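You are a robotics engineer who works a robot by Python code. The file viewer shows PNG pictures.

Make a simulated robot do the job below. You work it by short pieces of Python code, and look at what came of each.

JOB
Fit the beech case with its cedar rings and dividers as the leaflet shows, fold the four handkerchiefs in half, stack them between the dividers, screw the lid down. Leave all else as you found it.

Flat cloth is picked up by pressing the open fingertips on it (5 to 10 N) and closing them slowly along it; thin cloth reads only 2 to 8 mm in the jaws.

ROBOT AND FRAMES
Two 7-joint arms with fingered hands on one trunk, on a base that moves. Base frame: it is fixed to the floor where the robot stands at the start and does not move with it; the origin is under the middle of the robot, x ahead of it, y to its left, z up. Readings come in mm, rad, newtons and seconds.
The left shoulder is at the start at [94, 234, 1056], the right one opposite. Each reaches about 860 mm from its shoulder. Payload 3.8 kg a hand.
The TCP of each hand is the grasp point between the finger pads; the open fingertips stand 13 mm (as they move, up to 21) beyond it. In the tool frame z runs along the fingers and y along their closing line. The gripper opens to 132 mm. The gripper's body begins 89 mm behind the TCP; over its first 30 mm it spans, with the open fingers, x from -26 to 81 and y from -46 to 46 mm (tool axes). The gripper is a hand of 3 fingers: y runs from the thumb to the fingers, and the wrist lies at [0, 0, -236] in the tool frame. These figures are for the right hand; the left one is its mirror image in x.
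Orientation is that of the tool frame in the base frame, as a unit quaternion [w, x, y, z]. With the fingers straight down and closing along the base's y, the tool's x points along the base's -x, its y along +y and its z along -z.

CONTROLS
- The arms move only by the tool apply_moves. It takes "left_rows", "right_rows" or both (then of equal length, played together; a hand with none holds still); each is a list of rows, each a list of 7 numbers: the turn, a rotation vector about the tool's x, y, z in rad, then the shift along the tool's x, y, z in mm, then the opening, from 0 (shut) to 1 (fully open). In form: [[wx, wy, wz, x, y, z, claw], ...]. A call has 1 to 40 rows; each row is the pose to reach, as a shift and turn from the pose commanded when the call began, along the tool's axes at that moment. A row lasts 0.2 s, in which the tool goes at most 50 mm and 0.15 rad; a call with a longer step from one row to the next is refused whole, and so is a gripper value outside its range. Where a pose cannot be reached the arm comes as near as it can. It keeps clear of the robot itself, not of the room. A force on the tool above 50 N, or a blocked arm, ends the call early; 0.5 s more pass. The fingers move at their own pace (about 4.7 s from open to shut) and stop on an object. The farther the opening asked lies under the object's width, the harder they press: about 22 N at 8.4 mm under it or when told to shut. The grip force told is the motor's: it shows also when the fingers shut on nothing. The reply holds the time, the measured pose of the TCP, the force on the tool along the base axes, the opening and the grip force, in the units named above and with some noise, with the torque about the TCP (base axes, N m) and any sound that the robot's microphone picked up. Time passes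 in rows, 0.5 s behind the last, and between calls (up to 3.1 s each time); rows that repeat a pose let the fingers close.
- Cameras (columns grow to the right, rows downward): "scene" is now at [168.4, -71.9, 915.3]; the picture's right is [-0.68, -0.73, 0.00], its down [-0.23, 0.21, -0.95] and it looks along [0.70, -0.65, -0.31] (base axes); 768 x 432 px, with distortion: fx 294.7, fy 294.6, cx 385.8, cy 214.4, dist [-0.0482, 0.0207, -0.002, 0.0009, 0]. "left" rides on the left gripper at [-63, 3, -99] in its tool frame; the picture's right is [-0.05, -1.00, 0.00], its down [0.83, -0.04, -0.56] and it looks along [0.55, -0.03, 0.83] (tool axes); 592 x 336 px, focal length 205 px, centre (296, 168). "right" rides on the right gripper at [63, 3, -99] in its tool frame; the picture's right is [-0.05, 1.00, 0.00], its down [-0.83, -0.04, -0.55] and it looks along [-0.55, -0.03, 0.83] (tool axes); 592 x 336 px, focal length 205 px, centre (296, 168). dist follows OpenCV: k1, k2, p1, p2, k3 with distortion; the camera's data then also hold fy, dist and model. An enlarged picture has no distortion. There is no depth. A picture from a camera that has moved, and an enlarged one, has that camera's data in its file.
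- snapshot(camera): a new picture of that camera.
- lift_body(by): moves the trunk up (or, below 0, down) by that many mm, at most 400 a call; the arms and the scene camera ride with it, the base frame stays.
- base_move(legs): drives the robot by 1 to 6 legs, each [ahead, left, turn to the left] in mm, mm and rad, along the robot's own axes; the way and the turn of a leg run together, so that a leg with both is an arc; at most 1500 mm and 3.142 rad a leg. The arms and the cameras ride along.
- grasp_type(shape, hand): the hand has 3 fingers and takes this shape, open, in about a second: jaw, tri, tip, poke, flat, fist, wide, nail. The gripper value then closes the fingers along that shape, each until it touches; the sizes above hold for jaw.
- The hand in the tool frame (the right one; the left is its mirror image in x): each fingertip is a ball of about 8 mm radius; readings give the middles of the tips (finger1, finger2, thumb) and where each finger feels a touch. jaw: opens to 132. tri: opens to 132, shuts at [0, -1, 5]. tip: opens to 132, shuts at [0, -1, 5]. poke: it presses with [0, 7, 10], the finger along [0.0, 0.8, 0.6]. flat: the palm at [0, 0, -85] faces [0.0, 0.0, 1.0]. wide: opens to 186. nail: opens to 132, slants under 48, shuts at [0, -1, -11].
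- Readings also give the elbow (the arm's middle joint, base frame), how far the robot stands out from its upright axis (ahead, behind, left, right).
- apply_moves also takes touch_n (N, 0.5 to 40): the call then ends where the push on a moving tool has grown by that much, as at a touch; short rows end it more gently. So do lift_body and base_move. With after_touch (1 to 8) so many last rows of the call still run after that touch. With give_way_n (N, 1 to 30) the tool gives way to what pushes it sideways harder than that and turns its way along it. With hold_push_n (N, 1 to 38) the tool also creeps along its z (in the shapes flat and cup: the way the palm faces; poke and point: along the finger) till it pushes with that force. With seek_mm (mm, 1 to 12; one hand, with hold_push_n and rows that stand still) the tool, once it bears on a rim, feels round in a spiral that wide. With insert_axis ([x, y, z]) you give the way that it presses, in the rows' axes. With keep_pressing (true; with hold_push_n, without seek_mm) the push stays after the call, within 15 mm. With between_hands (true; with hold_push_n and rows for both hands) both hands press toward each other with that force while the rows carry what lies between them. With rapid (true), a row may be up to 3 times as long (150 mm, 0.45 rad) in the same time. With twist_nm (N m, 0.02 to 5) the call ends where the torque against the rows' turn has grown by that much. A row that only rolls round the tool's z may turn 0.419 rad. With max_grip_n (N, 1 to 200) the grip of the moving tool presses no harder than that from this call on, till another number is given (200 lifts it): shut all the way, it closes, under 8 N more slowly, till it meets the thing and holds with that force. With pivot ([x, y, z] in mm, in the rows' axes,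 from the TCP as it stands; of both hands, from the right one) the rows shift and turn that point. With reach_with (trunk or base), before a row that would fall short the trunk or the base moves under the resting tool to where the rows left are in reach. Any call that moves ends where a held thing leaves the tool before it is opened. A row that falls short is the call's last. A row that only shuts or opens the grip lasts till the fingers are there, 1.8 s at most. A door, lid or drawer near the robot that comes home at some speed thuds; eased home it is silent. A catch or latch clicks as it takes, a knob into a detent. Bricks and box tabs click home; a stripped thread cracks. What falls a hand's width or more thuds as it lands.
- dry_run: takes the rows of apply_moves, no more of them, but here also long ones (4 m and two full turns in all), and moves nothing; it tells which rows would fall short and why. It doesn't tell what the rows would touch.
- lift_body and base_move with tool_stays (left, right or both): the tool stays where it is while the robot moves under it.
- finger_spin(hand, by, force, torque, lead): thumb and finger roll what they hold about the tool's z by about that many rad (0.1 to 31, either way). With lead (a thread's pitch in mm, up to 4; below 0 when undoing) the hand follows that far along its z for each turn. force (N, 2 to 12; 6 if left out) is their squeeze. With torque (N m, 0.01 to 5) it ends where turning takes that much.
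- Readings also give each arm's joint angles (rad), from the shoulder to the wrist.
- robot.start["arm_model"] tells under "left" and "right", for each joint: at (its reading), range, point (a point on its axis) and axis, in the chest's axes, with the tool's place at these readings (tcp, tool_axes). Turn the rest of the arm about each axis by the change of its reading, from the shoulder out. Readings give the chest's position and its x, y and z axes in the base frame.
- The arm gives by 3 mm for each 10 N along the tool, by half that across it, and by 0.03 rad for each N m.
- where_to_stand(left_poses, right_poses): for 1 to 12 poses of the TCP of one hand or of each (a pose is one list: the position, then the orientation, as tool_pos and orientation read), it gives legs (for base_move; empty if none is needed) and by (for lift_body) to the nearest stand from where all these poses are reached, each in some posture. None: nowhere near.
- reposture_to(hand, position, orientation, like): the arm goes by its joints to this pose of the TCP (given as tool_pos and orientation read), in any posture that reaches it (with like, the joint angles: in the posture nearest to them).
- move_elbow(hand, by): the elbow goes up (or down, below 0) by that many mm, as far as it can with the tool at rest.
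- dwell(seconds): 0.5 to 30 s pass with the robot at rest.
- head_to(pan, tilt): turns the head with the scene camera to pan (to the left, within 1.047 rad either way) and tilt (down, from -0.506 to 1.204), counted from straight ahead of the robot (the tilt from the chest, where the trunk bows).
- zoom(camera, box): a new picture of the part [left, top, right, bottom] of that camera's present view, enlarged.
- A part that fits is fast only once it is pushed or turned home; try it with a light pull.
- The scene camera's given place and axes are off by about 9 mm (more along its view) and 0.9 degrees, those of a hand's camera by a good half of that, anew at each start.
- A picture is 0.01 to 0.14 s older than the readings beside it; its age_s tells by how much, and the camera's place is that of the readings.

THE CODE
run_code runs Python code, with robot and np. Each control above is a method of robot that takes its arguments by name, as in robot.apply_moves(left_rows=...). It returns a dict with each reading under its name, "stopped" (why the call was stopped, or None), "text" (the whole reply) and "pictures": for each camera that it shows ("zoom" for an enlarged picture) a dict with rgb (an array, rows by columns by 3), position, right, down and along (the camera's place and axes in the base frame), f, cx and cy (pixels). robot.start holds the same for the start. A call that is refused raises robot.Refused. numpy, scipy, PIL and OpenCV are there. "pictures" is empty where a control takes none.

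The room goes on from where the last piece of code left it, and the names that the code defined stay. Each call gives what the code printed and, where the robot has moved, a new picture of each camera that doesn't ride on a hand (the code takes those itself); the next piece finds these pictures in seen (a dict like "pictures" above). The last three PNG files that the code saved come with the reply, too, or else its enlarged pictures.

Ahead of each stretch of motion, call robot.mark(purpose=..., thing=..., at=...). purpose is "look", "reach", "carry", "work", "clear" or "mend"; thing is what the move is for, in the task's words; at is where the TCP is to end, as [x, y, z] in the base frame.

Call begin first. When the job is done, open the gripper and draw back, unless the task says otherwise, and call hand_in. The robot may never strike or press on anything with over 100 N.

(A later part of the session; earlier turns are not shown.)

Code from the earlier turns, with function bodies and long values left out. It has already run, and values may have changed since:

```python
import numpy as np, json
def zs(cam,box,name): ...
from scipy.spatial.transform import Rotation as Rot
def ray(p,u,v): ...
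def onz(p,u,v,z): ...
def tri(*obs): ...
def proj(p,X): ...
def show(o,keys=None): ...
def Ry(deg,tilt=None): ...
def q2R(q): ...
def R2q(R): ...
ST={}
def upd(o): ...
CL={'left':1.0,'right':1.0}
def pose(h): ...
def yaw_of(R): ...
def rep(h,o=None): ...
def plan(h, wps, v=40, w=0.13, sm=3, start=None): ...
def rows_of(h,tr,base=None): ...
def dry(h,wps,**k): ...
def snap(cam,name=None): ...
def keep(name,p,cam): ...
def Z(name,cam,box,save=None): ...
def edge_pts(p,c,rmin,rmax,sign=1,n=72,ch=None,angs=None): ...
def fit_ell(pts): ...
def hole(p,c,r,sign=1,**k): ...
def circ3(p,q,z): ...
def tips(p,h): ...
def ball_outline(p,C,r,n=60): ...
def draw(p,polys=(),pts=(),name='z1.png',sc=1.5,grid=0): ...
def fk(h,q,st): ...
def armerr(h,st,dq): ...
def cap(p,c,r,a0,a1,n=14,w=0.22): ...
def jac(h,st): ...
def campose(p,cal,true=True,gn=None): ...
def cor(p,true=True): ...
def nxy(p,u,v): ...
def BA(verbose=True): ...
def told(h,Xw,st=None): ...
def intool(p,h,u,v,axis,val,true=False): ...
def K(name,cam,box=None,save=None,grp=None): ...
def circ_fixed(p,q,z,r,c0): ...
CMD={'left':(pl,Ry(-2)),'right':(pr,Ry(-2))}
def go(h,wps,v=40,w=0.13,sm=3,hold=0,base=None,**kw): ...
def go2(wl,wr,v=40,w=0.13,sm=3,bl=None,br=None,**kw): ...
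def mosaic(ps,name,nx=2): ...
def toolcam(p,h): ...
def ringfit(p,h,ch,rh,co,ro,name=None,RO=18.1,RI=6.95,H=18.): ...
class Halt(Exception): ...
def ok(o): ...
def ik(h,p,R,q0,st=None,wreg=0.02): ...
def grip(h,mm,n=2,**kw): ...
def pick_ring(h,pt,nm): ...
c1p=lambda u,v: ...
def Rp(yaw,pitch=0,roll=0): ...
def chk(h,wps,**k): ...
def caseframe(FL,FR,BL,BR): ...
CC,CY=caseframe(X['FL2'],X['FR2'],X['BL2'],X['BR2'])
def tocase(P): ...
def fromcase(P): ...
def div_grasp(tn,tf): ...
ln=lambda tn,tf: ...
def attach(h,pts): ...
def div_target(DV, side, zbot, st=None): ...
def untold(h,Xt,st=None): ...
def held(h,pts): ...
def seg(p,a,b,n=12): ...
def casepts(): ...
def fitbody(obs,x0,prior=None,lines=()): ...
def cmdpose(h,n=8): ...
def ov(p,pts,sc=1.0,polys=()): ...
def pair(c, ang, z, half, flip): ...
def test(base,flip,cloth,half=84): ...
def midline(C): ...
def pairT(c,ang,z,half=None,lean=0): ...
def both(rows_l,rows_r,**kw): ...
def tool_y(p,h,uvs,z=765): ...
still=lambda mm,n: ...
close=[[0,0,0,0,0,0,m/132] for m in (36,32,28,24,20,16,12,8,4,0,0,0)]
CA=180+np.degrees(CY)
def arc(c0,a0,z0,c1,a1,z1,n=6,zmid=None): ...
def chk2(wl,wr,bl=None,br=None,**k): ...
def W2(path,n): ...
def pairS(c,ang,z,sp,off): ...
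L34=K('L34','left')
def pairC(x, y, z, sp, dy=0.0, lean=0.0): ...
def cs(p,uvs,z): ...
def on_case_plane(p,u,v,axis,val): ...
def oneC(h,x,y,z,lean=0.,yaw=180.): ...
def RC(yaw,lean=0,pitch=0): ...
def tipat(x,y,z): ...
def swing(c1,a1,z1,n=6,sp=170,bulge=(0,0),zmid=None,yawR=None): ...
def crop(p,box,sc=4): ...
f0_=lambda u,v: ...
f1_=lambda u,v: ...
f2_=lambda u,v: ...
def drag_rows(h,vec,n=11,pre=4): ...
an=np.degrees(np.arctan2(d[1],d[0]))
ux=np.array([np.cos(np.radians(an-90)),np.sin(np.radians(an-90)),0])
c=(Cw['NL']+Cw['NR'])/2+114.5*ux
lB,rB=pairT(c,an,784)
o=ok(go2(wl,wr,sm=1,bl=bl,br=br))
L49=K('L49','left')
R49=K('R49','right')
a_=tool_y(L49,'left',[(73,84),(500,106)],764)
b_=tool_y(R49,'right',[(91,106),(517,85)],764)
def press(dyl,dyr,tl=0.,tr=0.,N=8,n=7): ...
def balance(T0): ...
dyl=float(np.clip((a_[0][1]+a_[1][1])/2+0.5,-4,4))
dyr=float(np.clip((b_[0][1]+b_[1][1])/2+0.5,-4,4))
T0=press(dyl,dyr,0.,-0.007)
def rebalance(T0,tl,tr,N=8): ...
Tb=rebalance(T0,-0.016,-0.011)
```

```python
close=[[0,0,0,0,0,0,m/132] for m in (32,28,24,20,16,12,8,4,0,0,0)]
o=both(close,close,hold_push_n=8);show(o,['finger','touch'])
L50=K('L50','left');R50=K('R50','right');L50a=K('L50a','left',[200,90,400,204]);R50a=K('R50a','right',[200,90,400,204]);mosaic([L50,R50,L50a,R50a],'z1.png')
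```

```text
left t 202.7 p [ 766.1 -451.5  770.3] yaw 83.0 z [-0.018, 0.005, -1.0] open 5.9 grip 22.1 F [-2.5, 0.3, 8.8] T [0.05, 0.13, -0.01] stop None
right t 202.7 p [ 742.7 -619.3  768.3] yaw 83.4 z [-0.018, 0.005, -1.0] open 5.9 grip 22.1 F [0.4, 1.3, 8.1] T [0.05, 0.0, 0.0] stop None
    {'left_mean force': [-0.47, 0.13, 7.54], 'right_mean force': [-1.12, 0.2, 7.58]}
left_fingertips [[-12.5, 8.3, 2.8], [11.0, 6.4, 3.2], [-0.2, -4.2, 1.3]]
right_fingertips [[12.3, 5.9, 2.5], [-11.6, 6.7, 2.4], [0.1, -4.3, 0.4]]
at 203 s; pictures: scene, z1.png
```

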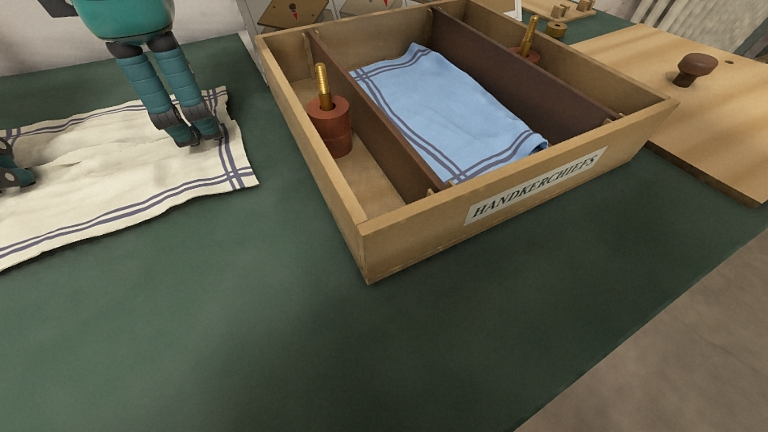

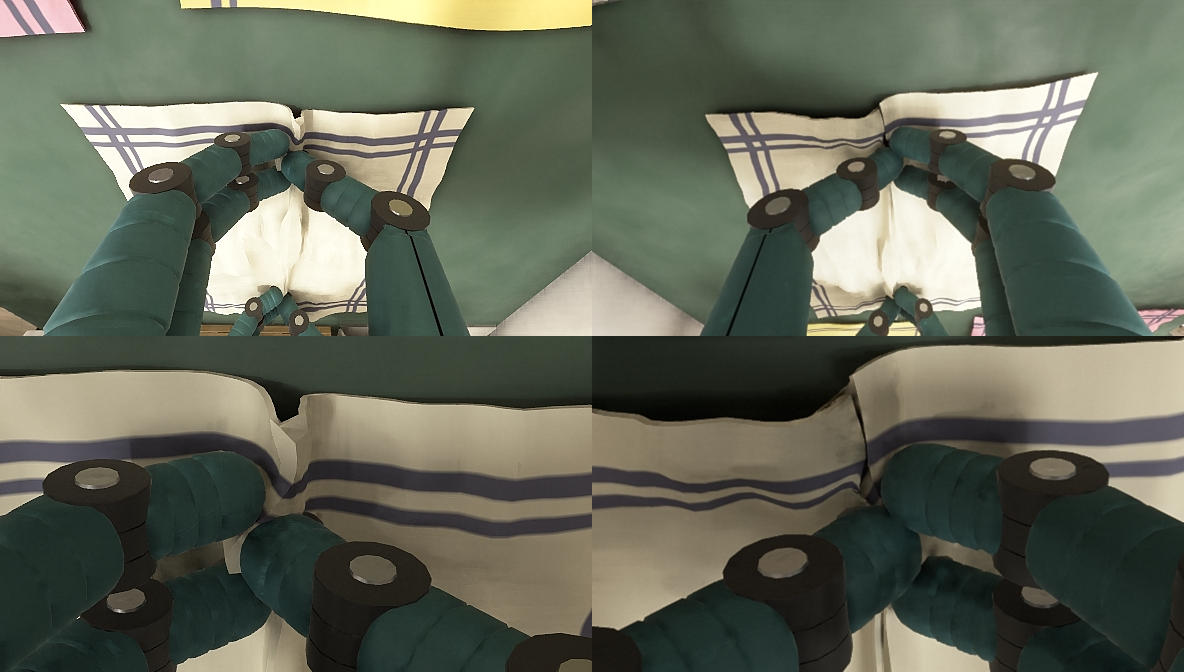

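```python
print(tool_y(L50,'left',[(61,103),(474,108)],764),tool_y(R50,'right',[(114,114),(506,72)],764))
bl=(cmdpose('left',4),pose('left')[1]);br=(cmdpose('right',4),pose('right')[1])
HALF=83
l1,r1=pairT(c-6*ux,an,800);l2,r2=pairT(c-45*ux,an,910)
wl=[dict(p=l1[0],R=l1[1],v=11),dict(p=l2[0],v=20)];wr=[dict(p=r1[0],R=r1[1],n=3),dict(p=r2[0],v=20)];wl[0]['n']=3;wl[0]['v']=wr[0]['v']=20;wl[1]['n']=wr[1]['n']=6.2
chk2(wl,wr,bl,br,sm=2)
robot.mark(purpose='work',thing='fold the white handkerchief by lifting its midline',at=r2[0].tolist())
o=ok(go2(wl,wr,sm=2,bl=bl,br=br))
L51=K('L51','left');R51=K('R51','right');L51a=K('L51a','left',[215,40,385,160]);R51a=K('R51a','right',[215,45,395,170]);mosaic([L51,R51,L51a,R51a],'z1.png');S51=K('S51','scene')
```

```text
[array([-25.9, 114.7,   8.7]), array([-34.8, -89.3,   4.8])] [array([ 31.4, -90.5,   5. ]), array([39.9, 94.1,  7.6])]
left t 204.9 p [ 736.9 -447.7  865.8] yaw 83.1 z [-0.006, -0.002, -1.0] open 0.0 grip 13.1 F [0.3, 0.1, -0.5] T [-0.04, 0.06, -0.01] stop stopped in row 9 (left hand): the held thing left the tool; the commanded pose is now the measured one
right t 204.9 p [ 715.4 -616.   863.7] yaw 82.9 z [0.002, -0.006, -1.0] open 4.9 grip 21.6 F [-0.2, -0.1, -0.1] T [0.03, -0.06, -0.01] stop stopped in row 9 (left hand): the held thing left the tool; the commanded pose is now the measured one
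    {'stopped in row 9 (left hand)': 'the held thing left the tool; the commanded pose is now the measured one'}
Traceback (most recent call last):
  File "code97", line 9, in <module>
    o=ok(go2(wl,wr,sm=2,bl=bl,br=br))
  File "code30", line 5, in ok
    if o['stopped'] is not None or bad: raise Halt(str(o['stopped'])+str([(k,o[k]) for k in bad]))
                                        ^^^^^^^^^^^^^^^^^^^^^^^^^^^^^^^^^^^^^^^^^^^^^^^^^^^^^^^^^^
Halt: stopped in row 9 (left hand): the held thing left the tool; the commanded pose is now the measured one[]
at 205 s; pictures: scene
```

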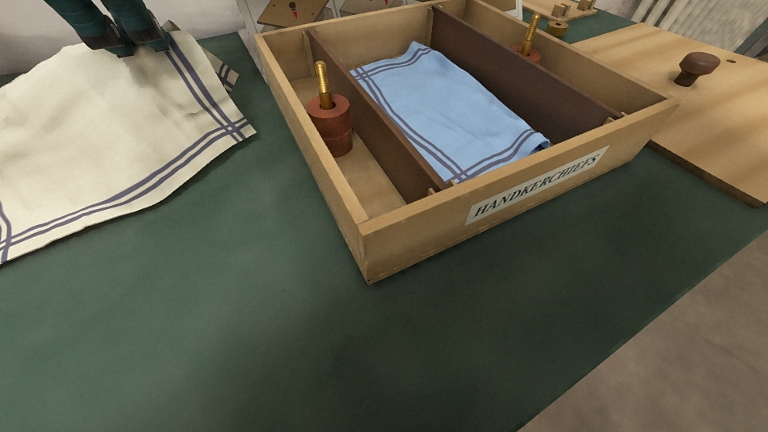

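```python
L51=K('L51','left');R51=K('R51','right');mosaic([L51,R51],'z1.png');S51=K('S51','scene');show(ST,['finger','touch','open','grip'])
L51a=K('L51a','left',[170,30,430,230]);R51a=K('R51a','right',[170,30,430,230]);mosaic([L51a,R51a],'z2.png')
```

```text
left_opening 0.0
left_gripper_force 13.1
left_fingertips [[-12.4, 0.8, 1.9], [11.3, -0.4, 2.3], [-0.4, 0.5, -0.3]]
right_opening 4.9
right_gripper_force 21.6
right_fingertips [[12.3, 5.9, 2.5], [-11.9, 5.4, 2.9], [0.1, -4.3, 0.4]]
left_touch [[-13.5, 24.2, 14.4], [8.9, 24.9, 13.6], None]
right_touch [None, None, [2.9, -28.3, 14.2]]
at 205 s; pictures: z1.png, z2.png
```

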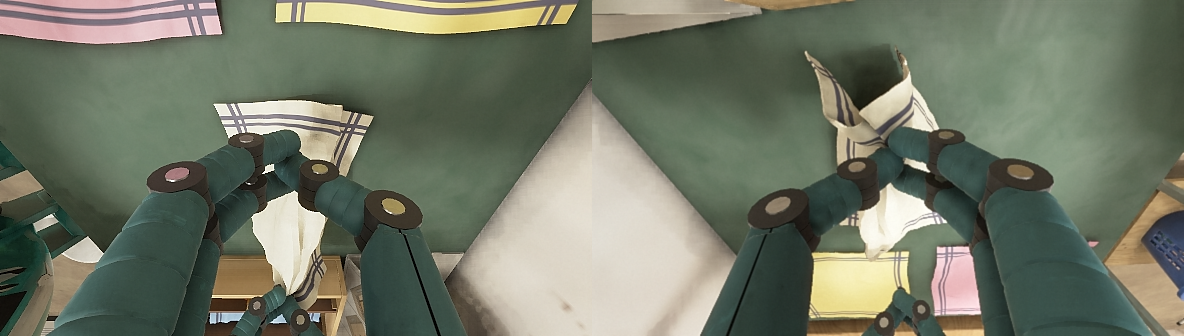

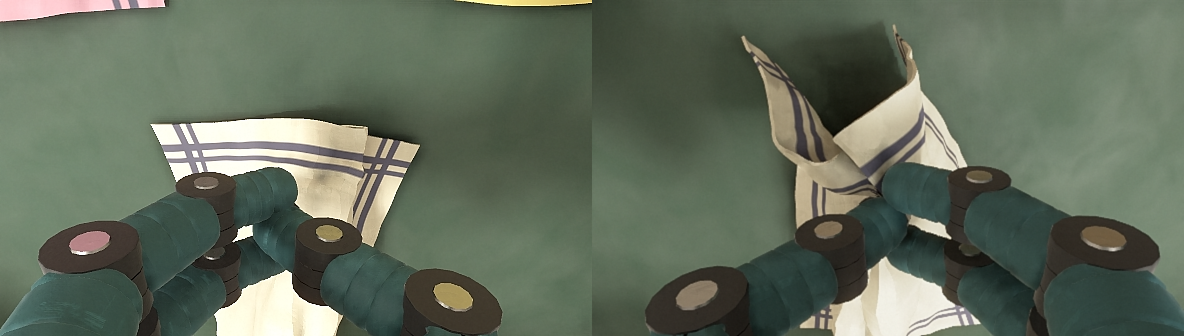

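```python
qL,qR,qS=cor(L51a),cor(R51a),cor(S51)
print('NL',onz(qL,151,124,763),tri((qL,151,124),(qS,0,264)),'top fold',onz(qL,367,127,772),'FL',onz(qL,419,145,762))
print('NR',tri((qR,302,25),(qS,257,133)),'FR',tri((qR,152,37),(qS,233,91)))
print('hem',[onz(qS,u,v,764) for u,v in((60,243),(120,218),(165,202))])
print(untold('left',pose('left')[0]),untold('right',pose('right')[0]))
L51b=K('L51b','left',[200,85,390,195],'z1.png');R51b=K('R51b','right',[215,190,385,290],'z2.png')
```

```text
NL [ 661.  -442.6  763. ] (array([ 665.1, -450.1,  760. ]), [8.6, 8.6]) top fold [ 782.5 -450.6  772. ] FL [ 815.7 -466.9  762. ]
NR (array([ 704.9, -663.8,  771.7]), [1.6, 1.6]) FR (array([ 772.1, -666.5,  783.7]), [6.6, 6.6])
hem [array([ 664.8, -495. ,  764. ]), array([ 668.1, -535.2,  764. ]), array([ 667. , -569.2,  764. ])]
[ 736. -451.  866.] [ 716.3 -614.9  865.7]
at 205 s; pictures: z1.png, z2.png
```

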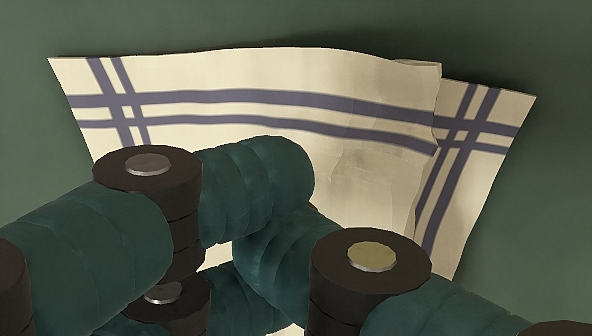

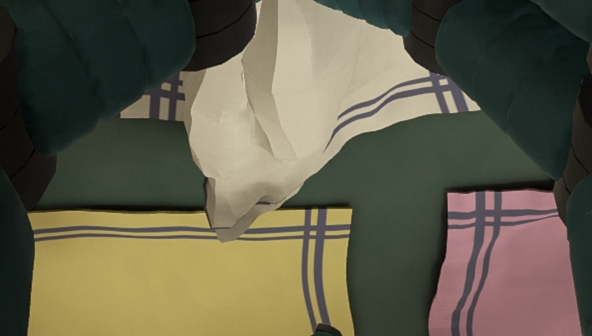

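```python
qLb,qRb=cor(L51b),cor(R51b)
for uv in((437,150),(440,63),(400,60),(330,48),(436,120)):
    print(uv,[tri((qLb,*uv),(qRb,*w)) for w in((222,241),(208,215))])
print('corners',tri((qLb,47,58),(qRb,478,112)),tri((qLb,537,96),(qRb,120,118)))
L51c=K('L51c','left',[300,92,385,160]);R51c=K('R51c','right',[255,225,335,272]);L51d=K('L51d','left',[235,180,355,300]);mosaic([L51c,R51c,L51d],'z1.png')
```

```text
(437, 150) [(array([ 771.3, -456.2,  819.2]), [2.0, 2.0]), (array([ 774.6, -460.5,  811.1]), [0.4, 0.4])]
(440, 63) [(array([ 774.8, -438.9,  807.7]), [0.5, 0.5]), (array([ 778.6, -442.4,  798.2]), [1.4, 1.4])]
(400, 60) [(array([ 770. , -438.7,  807.2]), [4.4, 4.4]), (array([ 773.4, -442.2,  797.9]), [6.5, 6.5])]
(330, 48) [(array([ 761.4, -436.9,  807.1]), [13.1, 13.1]), (array([ 764.2, -440.4,  798.3]), [15.8, 15.8])]
(436, 120) [(array([ 772.3, -450.3,  815.2]), [1.3, 1.3]), (array([ 775.7, -454.3,  806.7]), [0.5, 0.5])]
corners (array([ 665.6, -442.6,  764.5]), [3.9, 3.9]) (array([ 815.4, -465.7,  765.5]), [0.2, 0.2])
at 205 s; pictures: z1.png
```

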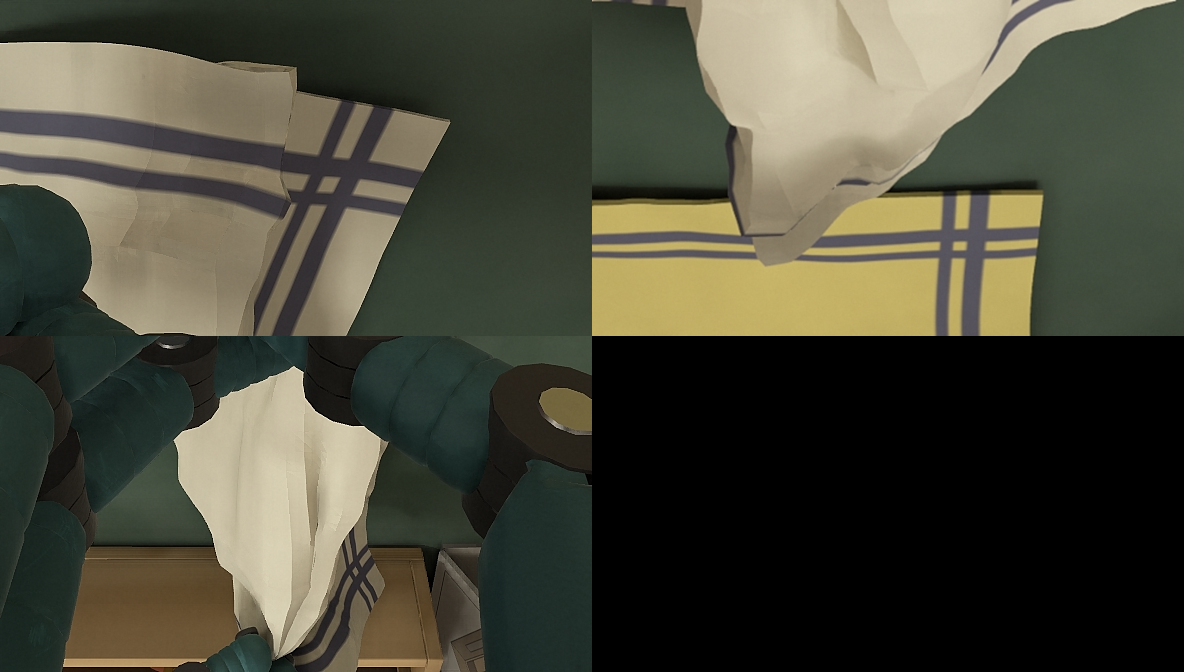

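```python
pc=told('left',[768,-469,796]);Rc=Ry(73)
wl=[dict(p=pc+[-6,4,62],R=Rc,o=40,n=6),dict(p=pc+[0,0,40],v=12),dict(p=pc,v=12)]
chk('left',wl,sm=1)
robot.mark(purpose='mend',thing='crest of the white handkerchief',at=pc.tolist())
o=ok(go('left',wl,sm=1))
L52=K('L52','left',[150,50,450,220]);R52=K('R52','right',[215,190,385,300]);mosaic([L52,R52],'z1.png')
```

```text
left t 208.3 p [ 768.7 -465.2  796.3] yaw 72.9 z [-0.001, 0.002, -1.0] open 40.2 grip 0.1 F [0.2, 0.0, -0.2] T [-0.02, 0.04, 0.01] stop None
at 208 s; pictures: scene, z1.png
```

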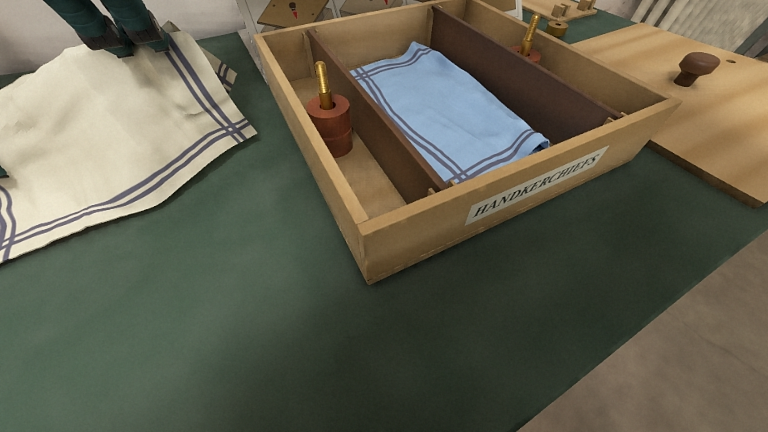

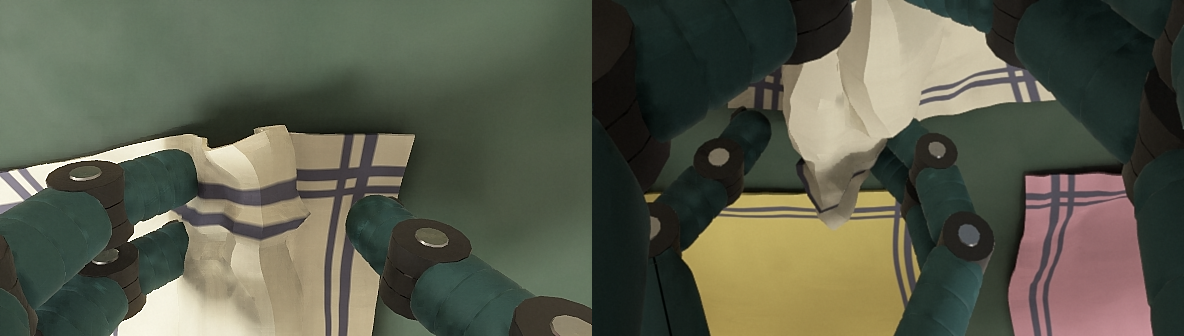

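```python
o=upd(robot.apply_moves(left_rows=[[0,0,0,0,0,0,0.]]*2));CL['left']=0.;rep('left',o);show(o,['finger'])
L53=K('L53','left',[150,50,450,220]);R53=K('R53','right',[215,190,385,300]);mosaic([L53,R53],'z1.png')
```

```text
left t 210.9 p [ 768.5 -465.4  796.4] yaw 72.9 z [-0.001, 0.002, -1.0] open 0.0 grip 21.9 F [-0.1, -0.4, 0.0] T [-0.03, 0.02, 0.01] stop None
    {'left_mean force': [0.15, -0.07, -0.12], 'right_mean force': [-0.16, 0.04, -0.34]}
left_fingertips [[-12.6, 5.3, 5.3], [12.2, 3.9, 5.5], [0.5, -7.0, 5.1]]
right_fingertips [[12.3, 5.9, 2.5], [-11.9, 5.4, 2.9], [0.1, -4.3, 0.4]]
at 211 s; pictures: scene, z1.png
```

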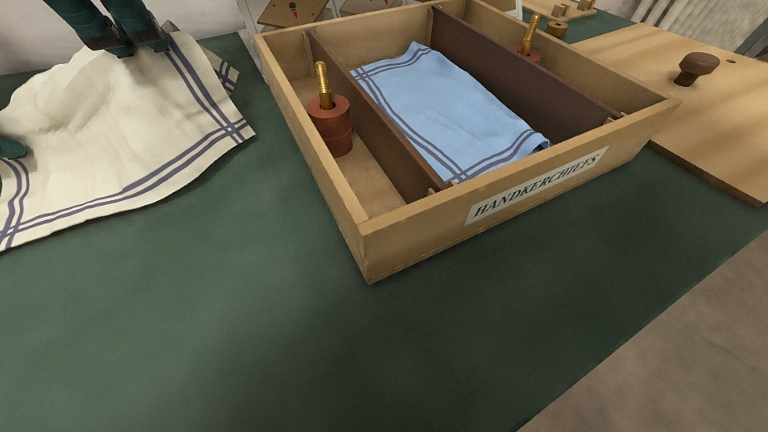

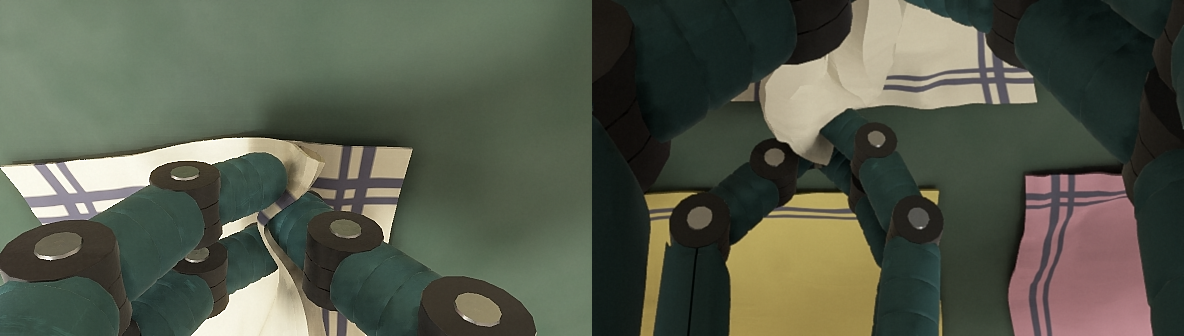

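```python
HALF=79
l2,r2=pairT([712,-537],80,910)
wl=[dict(p=pose('left')[0]+[-12,0,35],n=3.5),dict(p=l2[0],R=l2[1],n=6)];wr=[dict(p=pose('right')[0]+[0,2,3],n=3.5),dict(p=r2[0],R=r2[1],n=6)]
chk2(wl,wr,sm=2)
robot.mark(purpose='work',thing='fold the white handkerchief by lifting its midline',at=r2[0].tolist())
o=go2(wl,wr,sm=2)
L54=K('L54','left');R54=K('R54','right');L54a=K('L54a','left',[215,30,385,160]);R54a=K('R54a','right',[215,35,395,170]);mosaic([L54,R54,L54a,R54a],'z1.png');S54=K('S54','scene');show(o,['finger'])
```

```text
left t 214.2 p [ 726.8 -454.9  907.8] yaw 79.8 z [-0.0, -0.003, -1.0] open 0.0 grip 22.0 F [0.1, 0.0, -0.3] T [-0.03, 0.02, 0.01] stop None
right t 214.2 p [ 697.5 -616.6  908.5] yaw 80.0 z [-0.0, -0.003, -1.0] open 1.0 grip 21.9 F [-0.3, -0.1, -0.4] T [0.02, -0.06, -0.01] stop None
left_fingertips [[-12.6, 5.3, 5.3], [12.2, 3.9, 5.5], [0.5, -7.0, 5.1]]
right_fingertips [[12.1, 6.0, 3.9], [-11.9, 5.4, 2.9], [-0.1, -3.2, 0.4]]
at 214 s; pictures: scene, z1.png
```

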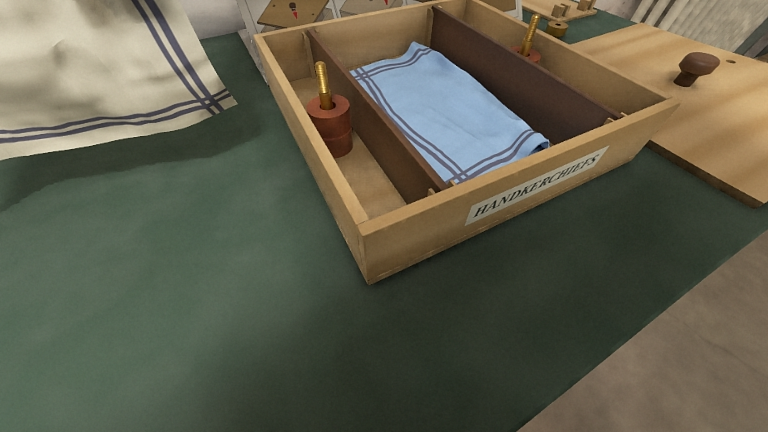

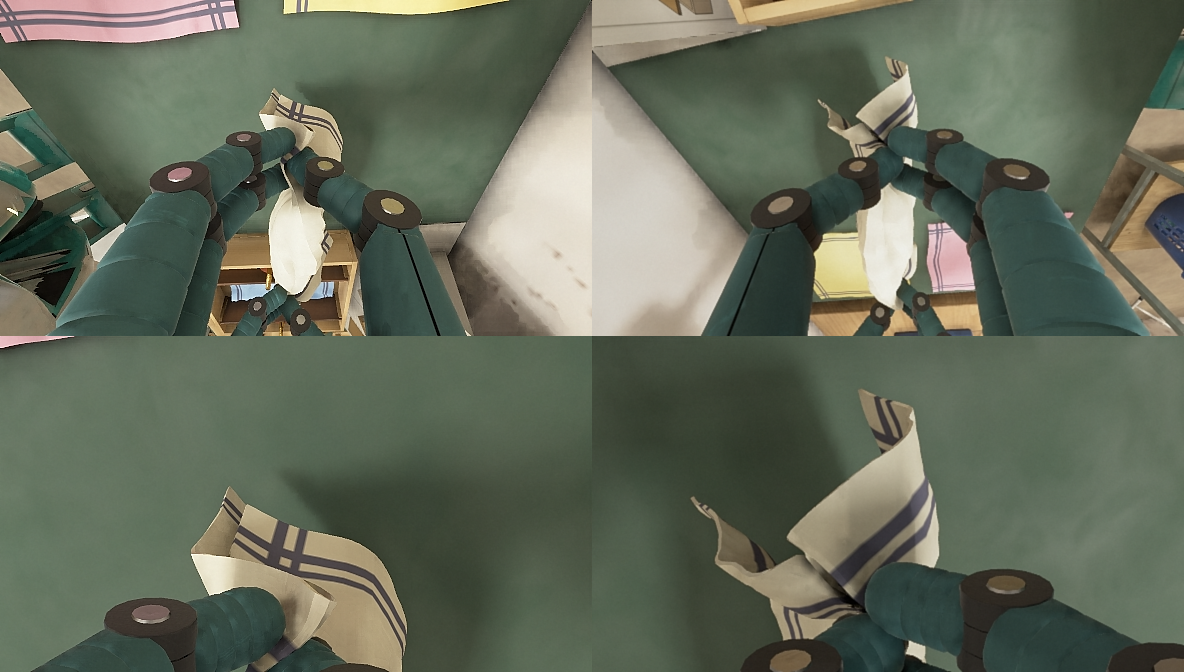

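```python
L54b=K('L54b','left',[250,80,350,170]);L54c=K('L54c','left',[240,175,350,305]);R54b=K('R54b','right',[235,185,365,315]);R54c=K('R54c','right',[215,50,335,160]);mosaic([L54b,L54c,R54b,R54c],'z1.png');S54a=K('S54a','scene',[0,0,280,190],'z2.png')
print(tri((cor(R54a),270,54),(cor(S54),238,104)))
```

```text
(array([ 692.8, -657.2,  811.8]), [1.2, 1.2])
at 214 s; pictures: z1.png, z2.png
```

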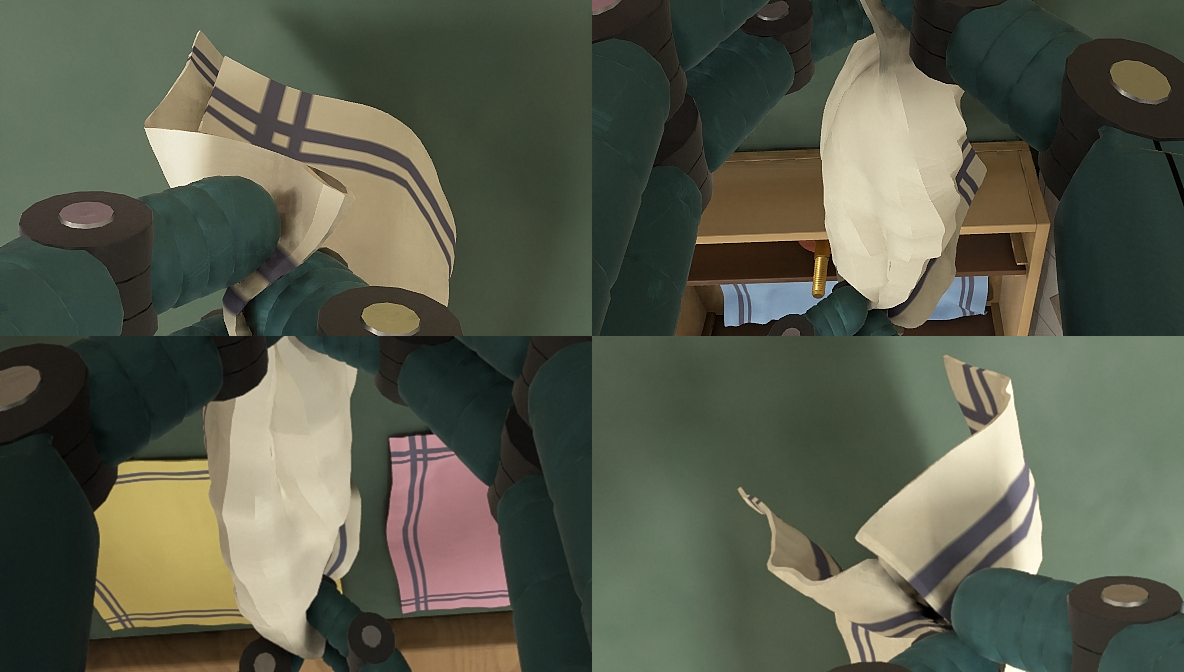

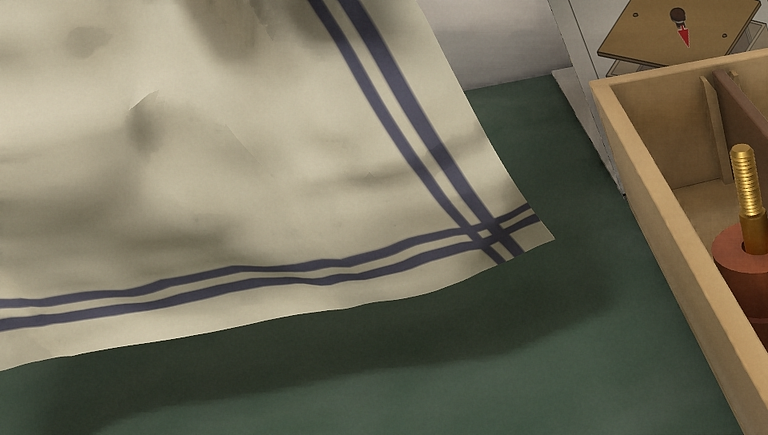

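```python
def carry_path(y_enter,sp,n=8,ztop=972,x=0.):
    tL=untold('left',pose('left')[0]);tR=untold('right',pose('right')[0]);c0=(tL+tR)/2;d=tL-tR;a0=np.degrees(np.arctan2(d[1],d[0]));s0=np.linalg.norm(d[:2])
    A0=fromcase([x,y_enter,0]);out=[]
    # the arms' own errors at the case, as found with the first handkerchief
    e1={h:told(h,fromcase([s_*82,y_enter,ztop]),L34['st'])-fromcase([s_*82,y_enter,ztop]) for h,s_ in(('left',-1),('right',1))}
    e0={'left':pose('left')[0]-tL,'right':pose('right')[0]-tR}
    for f in np.linspace(0,1,n+1)[1:]:
        l_,r_=pair(c0[:2]*(1-f)+A0[:2]*f,a0+(CA-a0)*f,c0[2]+(ztop-c0[2])*min(1,f*3),(s0+(sp-s0)*f)/2,0)
        out.append(((l_[0]+e0['left']*(1-f)+e1['left']*f,l_[1]),(r_[0]+e0['right']*(1-f)+e1['right']*f,r_[1])))
    return out
path=carry_path(28,161);wl,wr=W2(path,2.3);chk2(wl,wr)
robot.mark(purpose='carry',thing='white handkerchief to the case',at=path[-1][1][0].tolist())
o=ok(go2(wl,wr));show(o,['joint a'])
L55=K('L55','left',[190,20,410,180]);R55=K('R55','right',[190,20,410,180]);mosaic([L55,R55],'z1.png');S55=K('S55','scene',[350,0,600,140],'z2.png')
```

```text
left t 219.1 p [ 571.6 -793.9  973. ] yaw 175.5 z [-0.002, 0.006, -1.0] open 0.0 grip 21.9 F [0.2, 0.1, -0.3] T [-0.03, 0.05, -0.03] stop None
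right t 219.1 p [ 725.6 -807.8  969.6] yaw 175.1 z [0.006, 0.004, -1.0] open 0.3 grip 21.8 F [0.3, 0.1, -0.3] T [-0.03, 0.05, -0.03] stop None
left_joint angles [2.74, 0.134, -1.876, 1.506, -0.646, 1.019, 2.981]
right_joint angles [1.585, 1.196, -0.92, 1.944, -1.482, 1.756, -0.367]
at 220 s; pictures: scene, z1.png, z2.png
```

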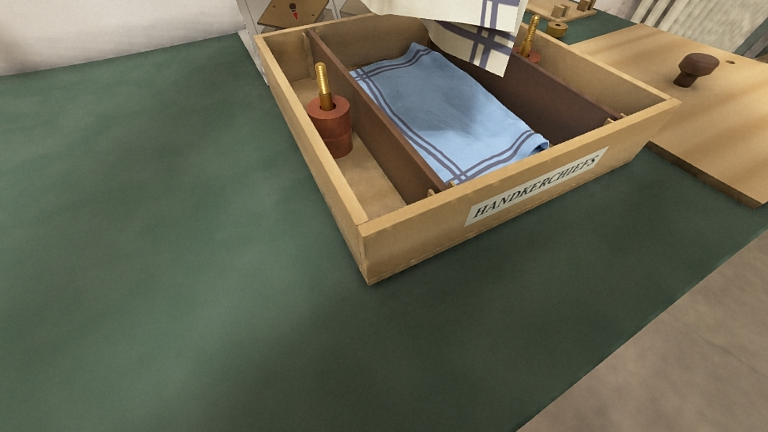

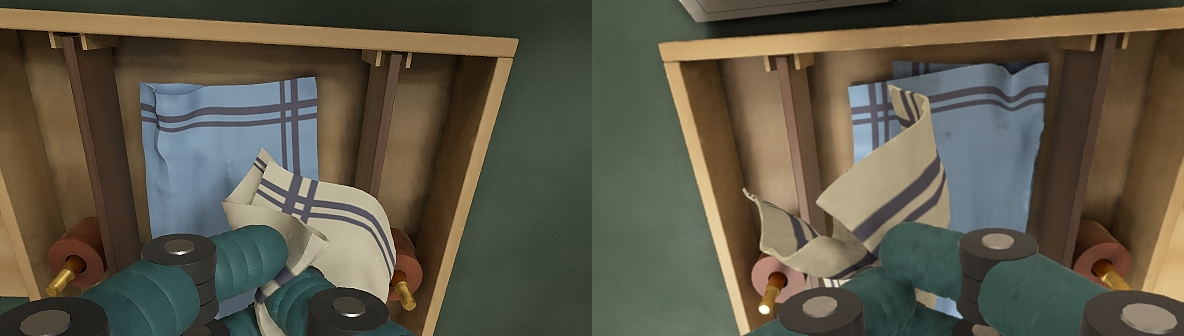

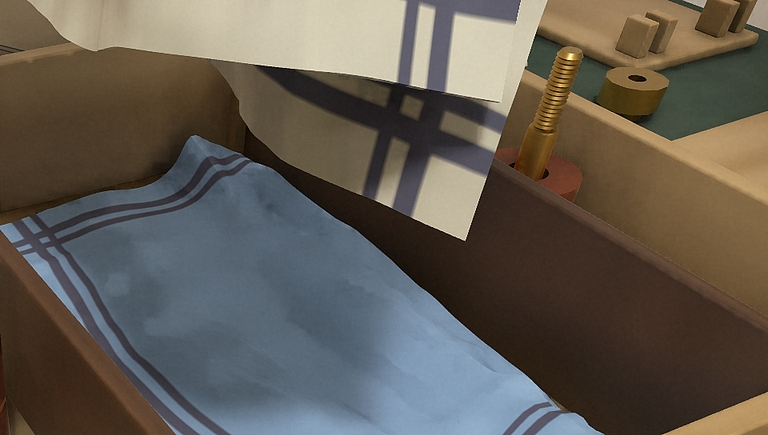

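```python
qs,ql,qr=cor(S55),cor(L55),cor(R55)
A_,e1=tri((qs,467,241),(ql,262,148));B_,e2=tri((qs,502,101),(ql,268,164))
tL=untold('left',pose('left')[0]);tR=untold('right',pose('right')[0]);print(tocase(tL),tocase(tR))
print('lead',tocase(A_),e1,np.linalg.norm(A_-tL+[0,0,4]),'trail',tocase(B_),e2,np.linalg.norm(B_-tL+[0,0,4]))
print('trail hem',tocase(tri((qs,97,50),(ql,385,215))[0]))
print('far lead',cs(R55,[(297,84)],872),'far trail',cs(R55,[(152,188)],875))
```

```text
[-78.3  27.1 971.5] [ 80.1  28.2 971.5]
lead [-92.1  18.3 857.6] [1.1, 1.1] 111.09948639015867 trail [-92.3  21.7 884.5] [1.4, 1.4] 84.28145149563078
trail hem [-67.6  81.1 889.8]
far lead [array([120.2,  24. , 872. ])] far trail [array([ 82.8,  90.5, 875. ])]
at 220 s; pictures: none, as the robot has not moved
```

```python
SPT=160
bl=(cmdpose('left',4),CMD['left'][1]);br=(cmdpose('right',4),CMD['right'][1])
path=[pairC(-3,58,935,SPT),pairC(-3,59,895,SPT),pairC(-3,56,879,SPT),pairC(-3,36,865,SPT),pairC(-3,8,843,SPT)]
wl,wr=W2(path,2.3)
ex=[pairC(-3,-47,802,SPT,0,20)];el,er=W2(ex,2);chk2(wl+el,wr+er,bl,br)
robot.mark(purpose='carry',thing='white handkerchief between the dividers',at=ex[-1][1][0].tolist())
o=ok(go2(wl,wr,sm=2,bl=bl,br=br))
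L56=K('L56','left',[170,20,500,208]);R56=K('R56','right',[100,20,430,208]);mosaic([L56,R56],'z1.png');S56=K('S56','scene',[300,20,600,220],'z2.png')
```

```text
left t 222.6 p [ 565.9 -812.9  844.3] yaw 175.4 z [-0.004, 0.006, -1.0] open 0.0 grip 22.2 F [0.2, 0.2, -0.3] T [-0.05, 0.05, -0.03] stop None
right t 222.6 p [ 720.  -827.3  841.3] yaw 175.3 z [0.004, 0.006, -1.0] open 0.3 grip 21.8 F [-0.2, -0.1, -0.5] T [0.04, -0.02, -0.02] stop None
at 223 s; pictures: scene, z1.png, z2.png
```

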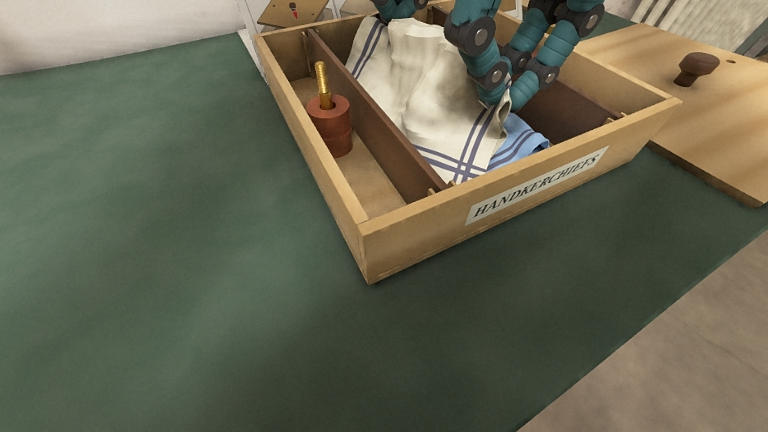

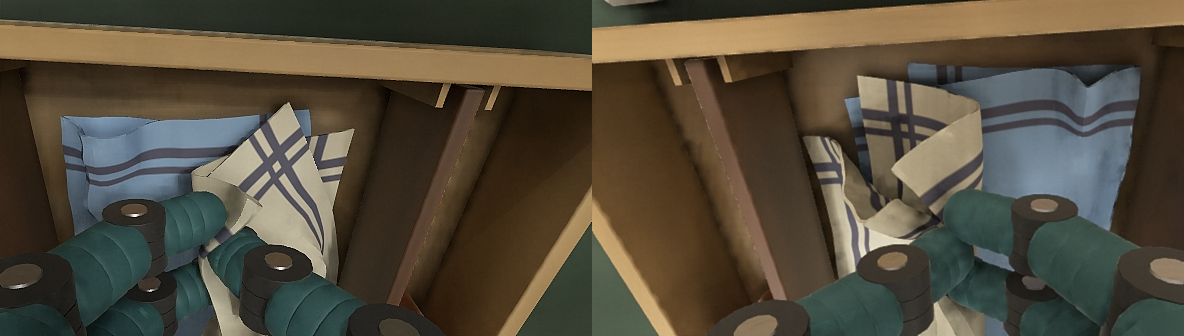

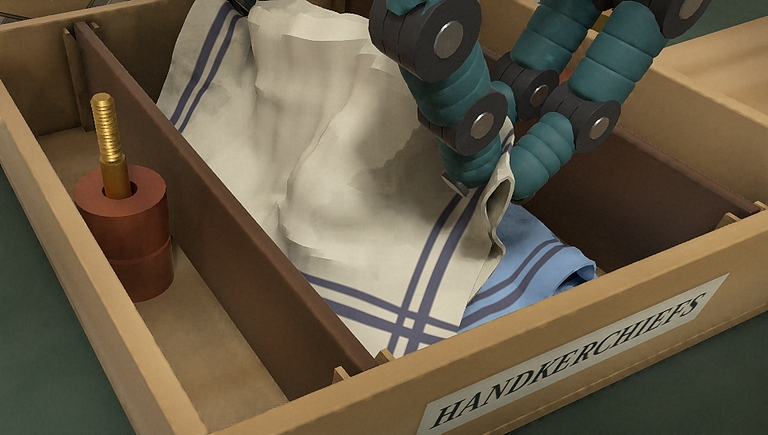

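```python
print('near top',cs(L56,[(288,102)],781),'near bottom',cs(L56,[(354,129)],772),'far top',cs(R56,[(211,136)],776),'far bottom',cs(R56,[(266,75)],777))
print('blue',cs(L56,[(310,110)],773),cs(R56,[(253,98)],774),cs(R56,[(315,64)],771))
print(tocase(untold('left',pose('left')[0])),tocase(untold('right',pose('right')[0])))
```

```text
near top [array([-118.5,   34.8,  781. ])] near bottom [array([-107.6,   66.7,  772. ])] far top [array([ 98.6,  69. , 776. ])] far bottom [array([120.6,  40.8, 777. ])]
blue [array([-114.5,   45.9,  773. ])] [array([112.2,  48.4, 774. ])] [array([122.9,  21.9, 771. ])]
[-82.8   8.  842.8] [ 76.8   8.4 843.2]
at 223 s; pictures: none, as the robot has not moved
```

```python
bl=(cmdpose('left',4),CMD['left'][1]);br=(cmdpose('right',4),CMD['right'][1])
path=[pairC(-3,-22,820,SPT+1,0,14),pairC(-3,-51,804,SPT+2,0,30)]
wl,wr=W2(path,3);chk2(wl,wr,bl,br,sm=2)
robot.mark(purpose='carry',thing='white handkerchief between the dividers',at=path[-1][1][0].tolist())
o=ok(go2(wl,wr,sm=2,bl=bl,br=br))
L57=K('L57','left');R57=K('R57','right');mosaic([L57,R57],'z1.png');S57=K('S57','scene',[300,20,600,220],'z2.png')
```

```text
left t 224.9 p [ 560.7 -871.1  805.1] yaw 175.4 z [-0.033, -0.501, -0.865] open 0.0 grip 21.9 F [0.1, 0.5, -0.1] T [-0.08, 0.03, -0.01] stop None
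right t 224.9 p [ 715.6 -886.1  802. ] yaw 175.6 z [-0.043, -0.497, -0.867] open 0.0 grip 22.4 F [-0.3, 0.1, -0.5] T [-0.02, -0.04, 0.01] stop None
at 225 s; pictures: scene, z1.png, z2.png
```

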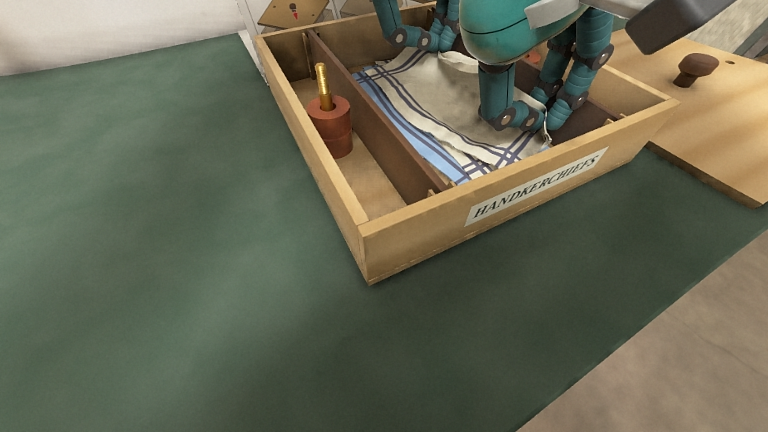

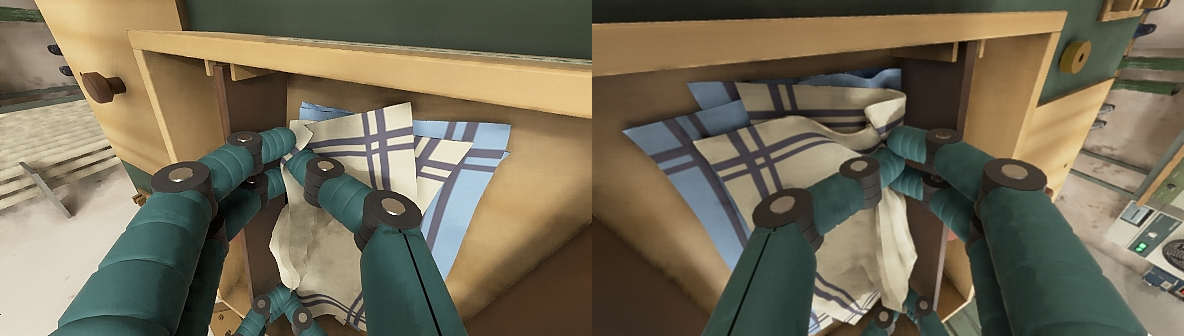

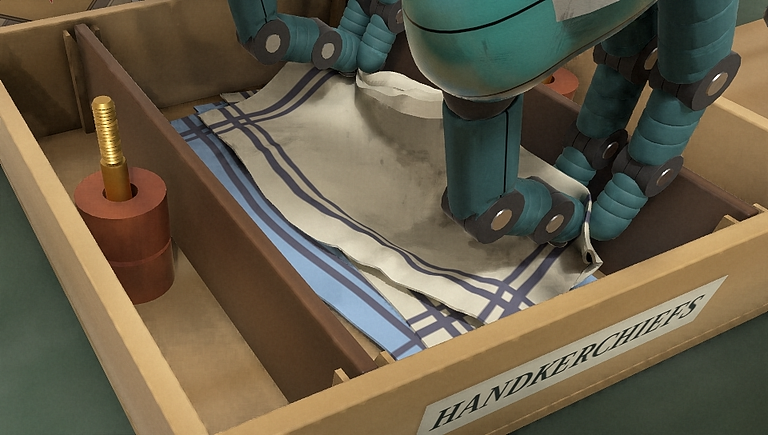

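```python
ql,qr,qs=cor(L57),cor(R57),cor(S57)
print('near top',cs(L57,[(410,102)],785),[ (tocase(x),e) for x,e in [tri((ql,410,102),(qs,486,324))]],'near bottom',cs(L57,[(474,143)],776))
print('far top',[(tocase(x),e) for x,e in [tri((qr,101,142),(qs,197,116))]],'far bottom',[(tocase(x),e) for x,e in [tri((qr,143,82),(qs,220,95))]])
print('blue near',cs(L57,[(511,125),(510,153)],772),'blue far',cs(R57,[(31,131),(95,83)],772))
L57a=K('L57a','left',[250,80,530,240],'z1.png');R57a=K('R57a','right',[70,50,350,210],'z2.png')
```

```text
near top [array([-122. ,   -3.3,  785. ])] [(array([-113.5,    0.3,  782.3]), [8.4, 8.4])] near bottom [array([-107.9,   26.5,  776. ])]
far top [(array([102.4,  29.4, 775.8]), [1.4, 1.4])] far bottom [(array([122.8,   5.7, 773.9]), [1.2, 1.2])]
blue near [array([-117.1,   35.5,  772. ]), array([-105.7,   40.8,  772. ])] blue far [array([110.3,  46.5, 772. ]), array([123.9,  20.4, 772. ])]
at 225 s; pictures: z1.png, z2.png
```

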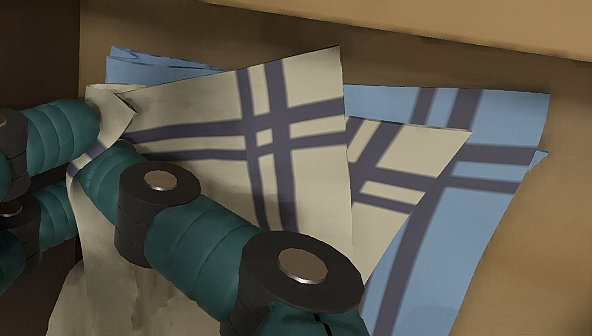

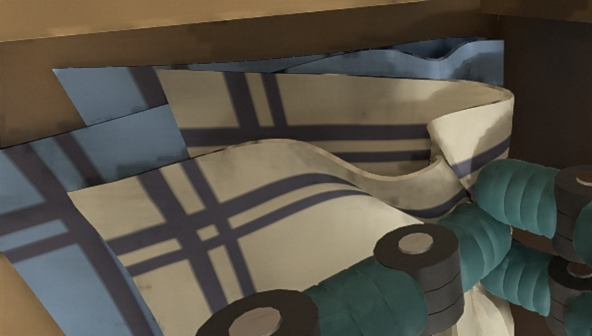

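```python
def pairC2(x,yn,yf,zn,zf,sp,ln,lf):
    dy=yf-yn;out=[]
    for h,s_,y,z,le in(('left',-1,yn,zn,ln),('right',1,yf,zf,lf)):
        R=Rot.from_euler('z',CY+np.arctan2(dy,sp)).as_matrix()@Rot.from_euler('x',-le,degrees=True).as_matrix()@Ry(180)
        out.append((told(h,fromcase([x+s_*np.sqrt(sp**2-dy**2)/2,y,z])),R))
    return out
bl=(cmdpose('left',4),CMD['left'][1]);br=(cmdpose('right',4),CMD['right'][1])
path=[pairC2(-2,-22,-47,803,803,SPT+1,12,24)]
wl,wr=W2(path,6);chk2(wl,wr,bl,br,sm=1)
robot.mark(purpose='mend',thing='white handkerchief between the dividers',at=path[-1][0][0].tolist())
o=ok(go2(wl,wr,sm=1,bl=bl,br=br))
L58=K('L58','left',[210,60,530,240]);R58=K('R58','right',[40,40,360,220]);mosaic([L58,R58],'z1.png');S58=K('S58','scene',[300,20,600,220],'z2.png')
```

```text
left t 226.6 p [ 564.9 -842.6  804.7] yaw 166.7 z [-0.045, -0.201, -0.979] open 0.0 grip 21.8 F [0.2, -0.1, -0.1] T [-0.03, 0.02, 0.01] stop None
right t 226.6 p [ 715.6 -883.1  801. ] yaw 166.3 z [-0.094, -0.391, -0.916] open 0.0 grip 21.7 F [-0.2, 0.2, -0.3] T [-0.04, -0.02, 0.02] stop None
at 227 s; pictures: scene, z1.png, z2.png
```

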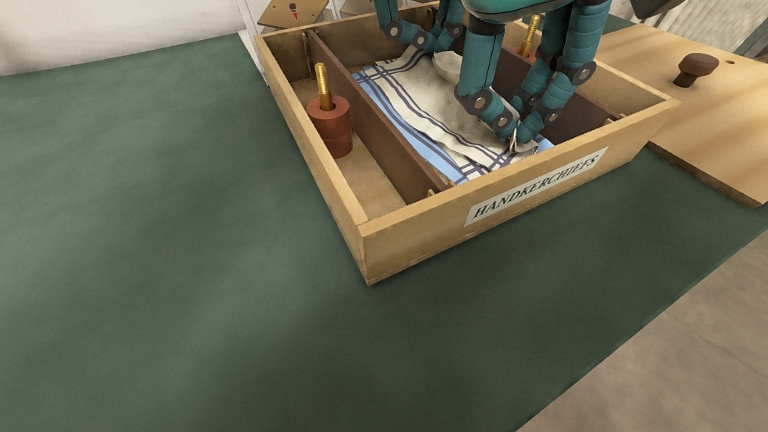

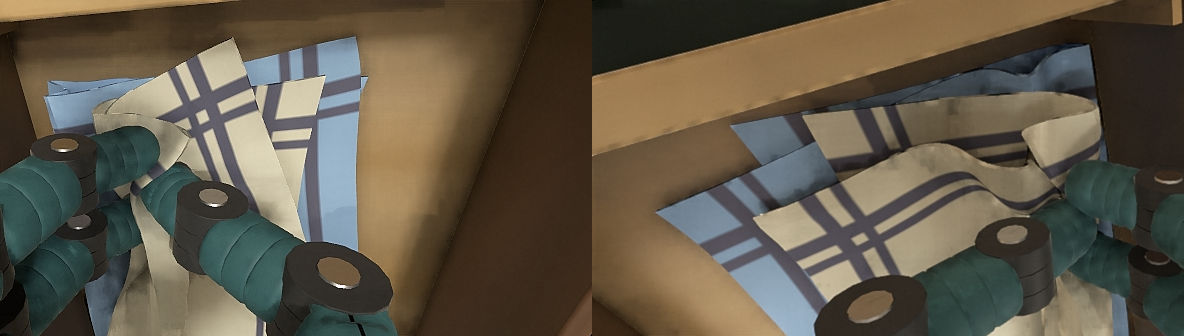

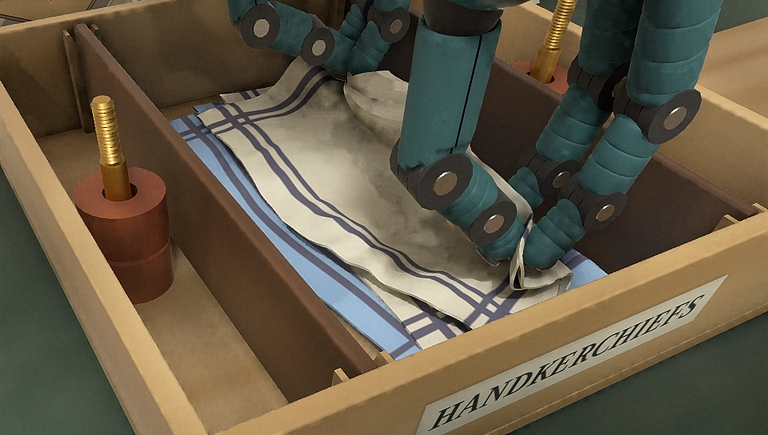

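```python
bl=(cmdpose('left',4),CMD['left'][1]);br=(cmdpose('right',4),CMD['right'][1])
path=[pairC(-3,-10,845,SPT,0,8),pairC(-3,25,895,SPT),pairC(-3,62,915,SPT),pairC(-3,66,893,SPT),pairC(-3,62,878,SPT),pairC(-3,42,860,SPT),pairC(-3,15,835,SPT)]
wl,wr=W2(path,2.4);chk2(wl,wr,bl,br,sm=2)
robot.mark(purpose='mend',thing='white handkerchief between the dividers',at=path[-1][1][0].tolist())
o=ok(go2(wl,wr,sm=2,bl=bl,br=br))
L59=K('L59','left',[170,20,500,208]);R59=K('R59','right',[100,20,430,208]);mosaic([L59,R59],'z1.png');S59=K('S59','scene',[300,20,600,220],'z2.png')
```

```text
left t 230.9 p [ 566.1 -805.8  836.2] yaw 175.5 z [0.002, 0.006, -1.0] open 0.0 grip 21.9 F [0.1, 0.1, -0.2] T [-0.04, 0.02, 0.0] stop None
right t 230.9 p [ 720.6 -821.2  832.9] yaw 175.1 z [0.002, 0.002, -1.0] open 0.0 grip 21.9 F [-0.2, 0.1, -0.3] T [-0.02, -0.01, 0.0] stop None
at 231 s; pictures: scene, z1.png, z2.png
```

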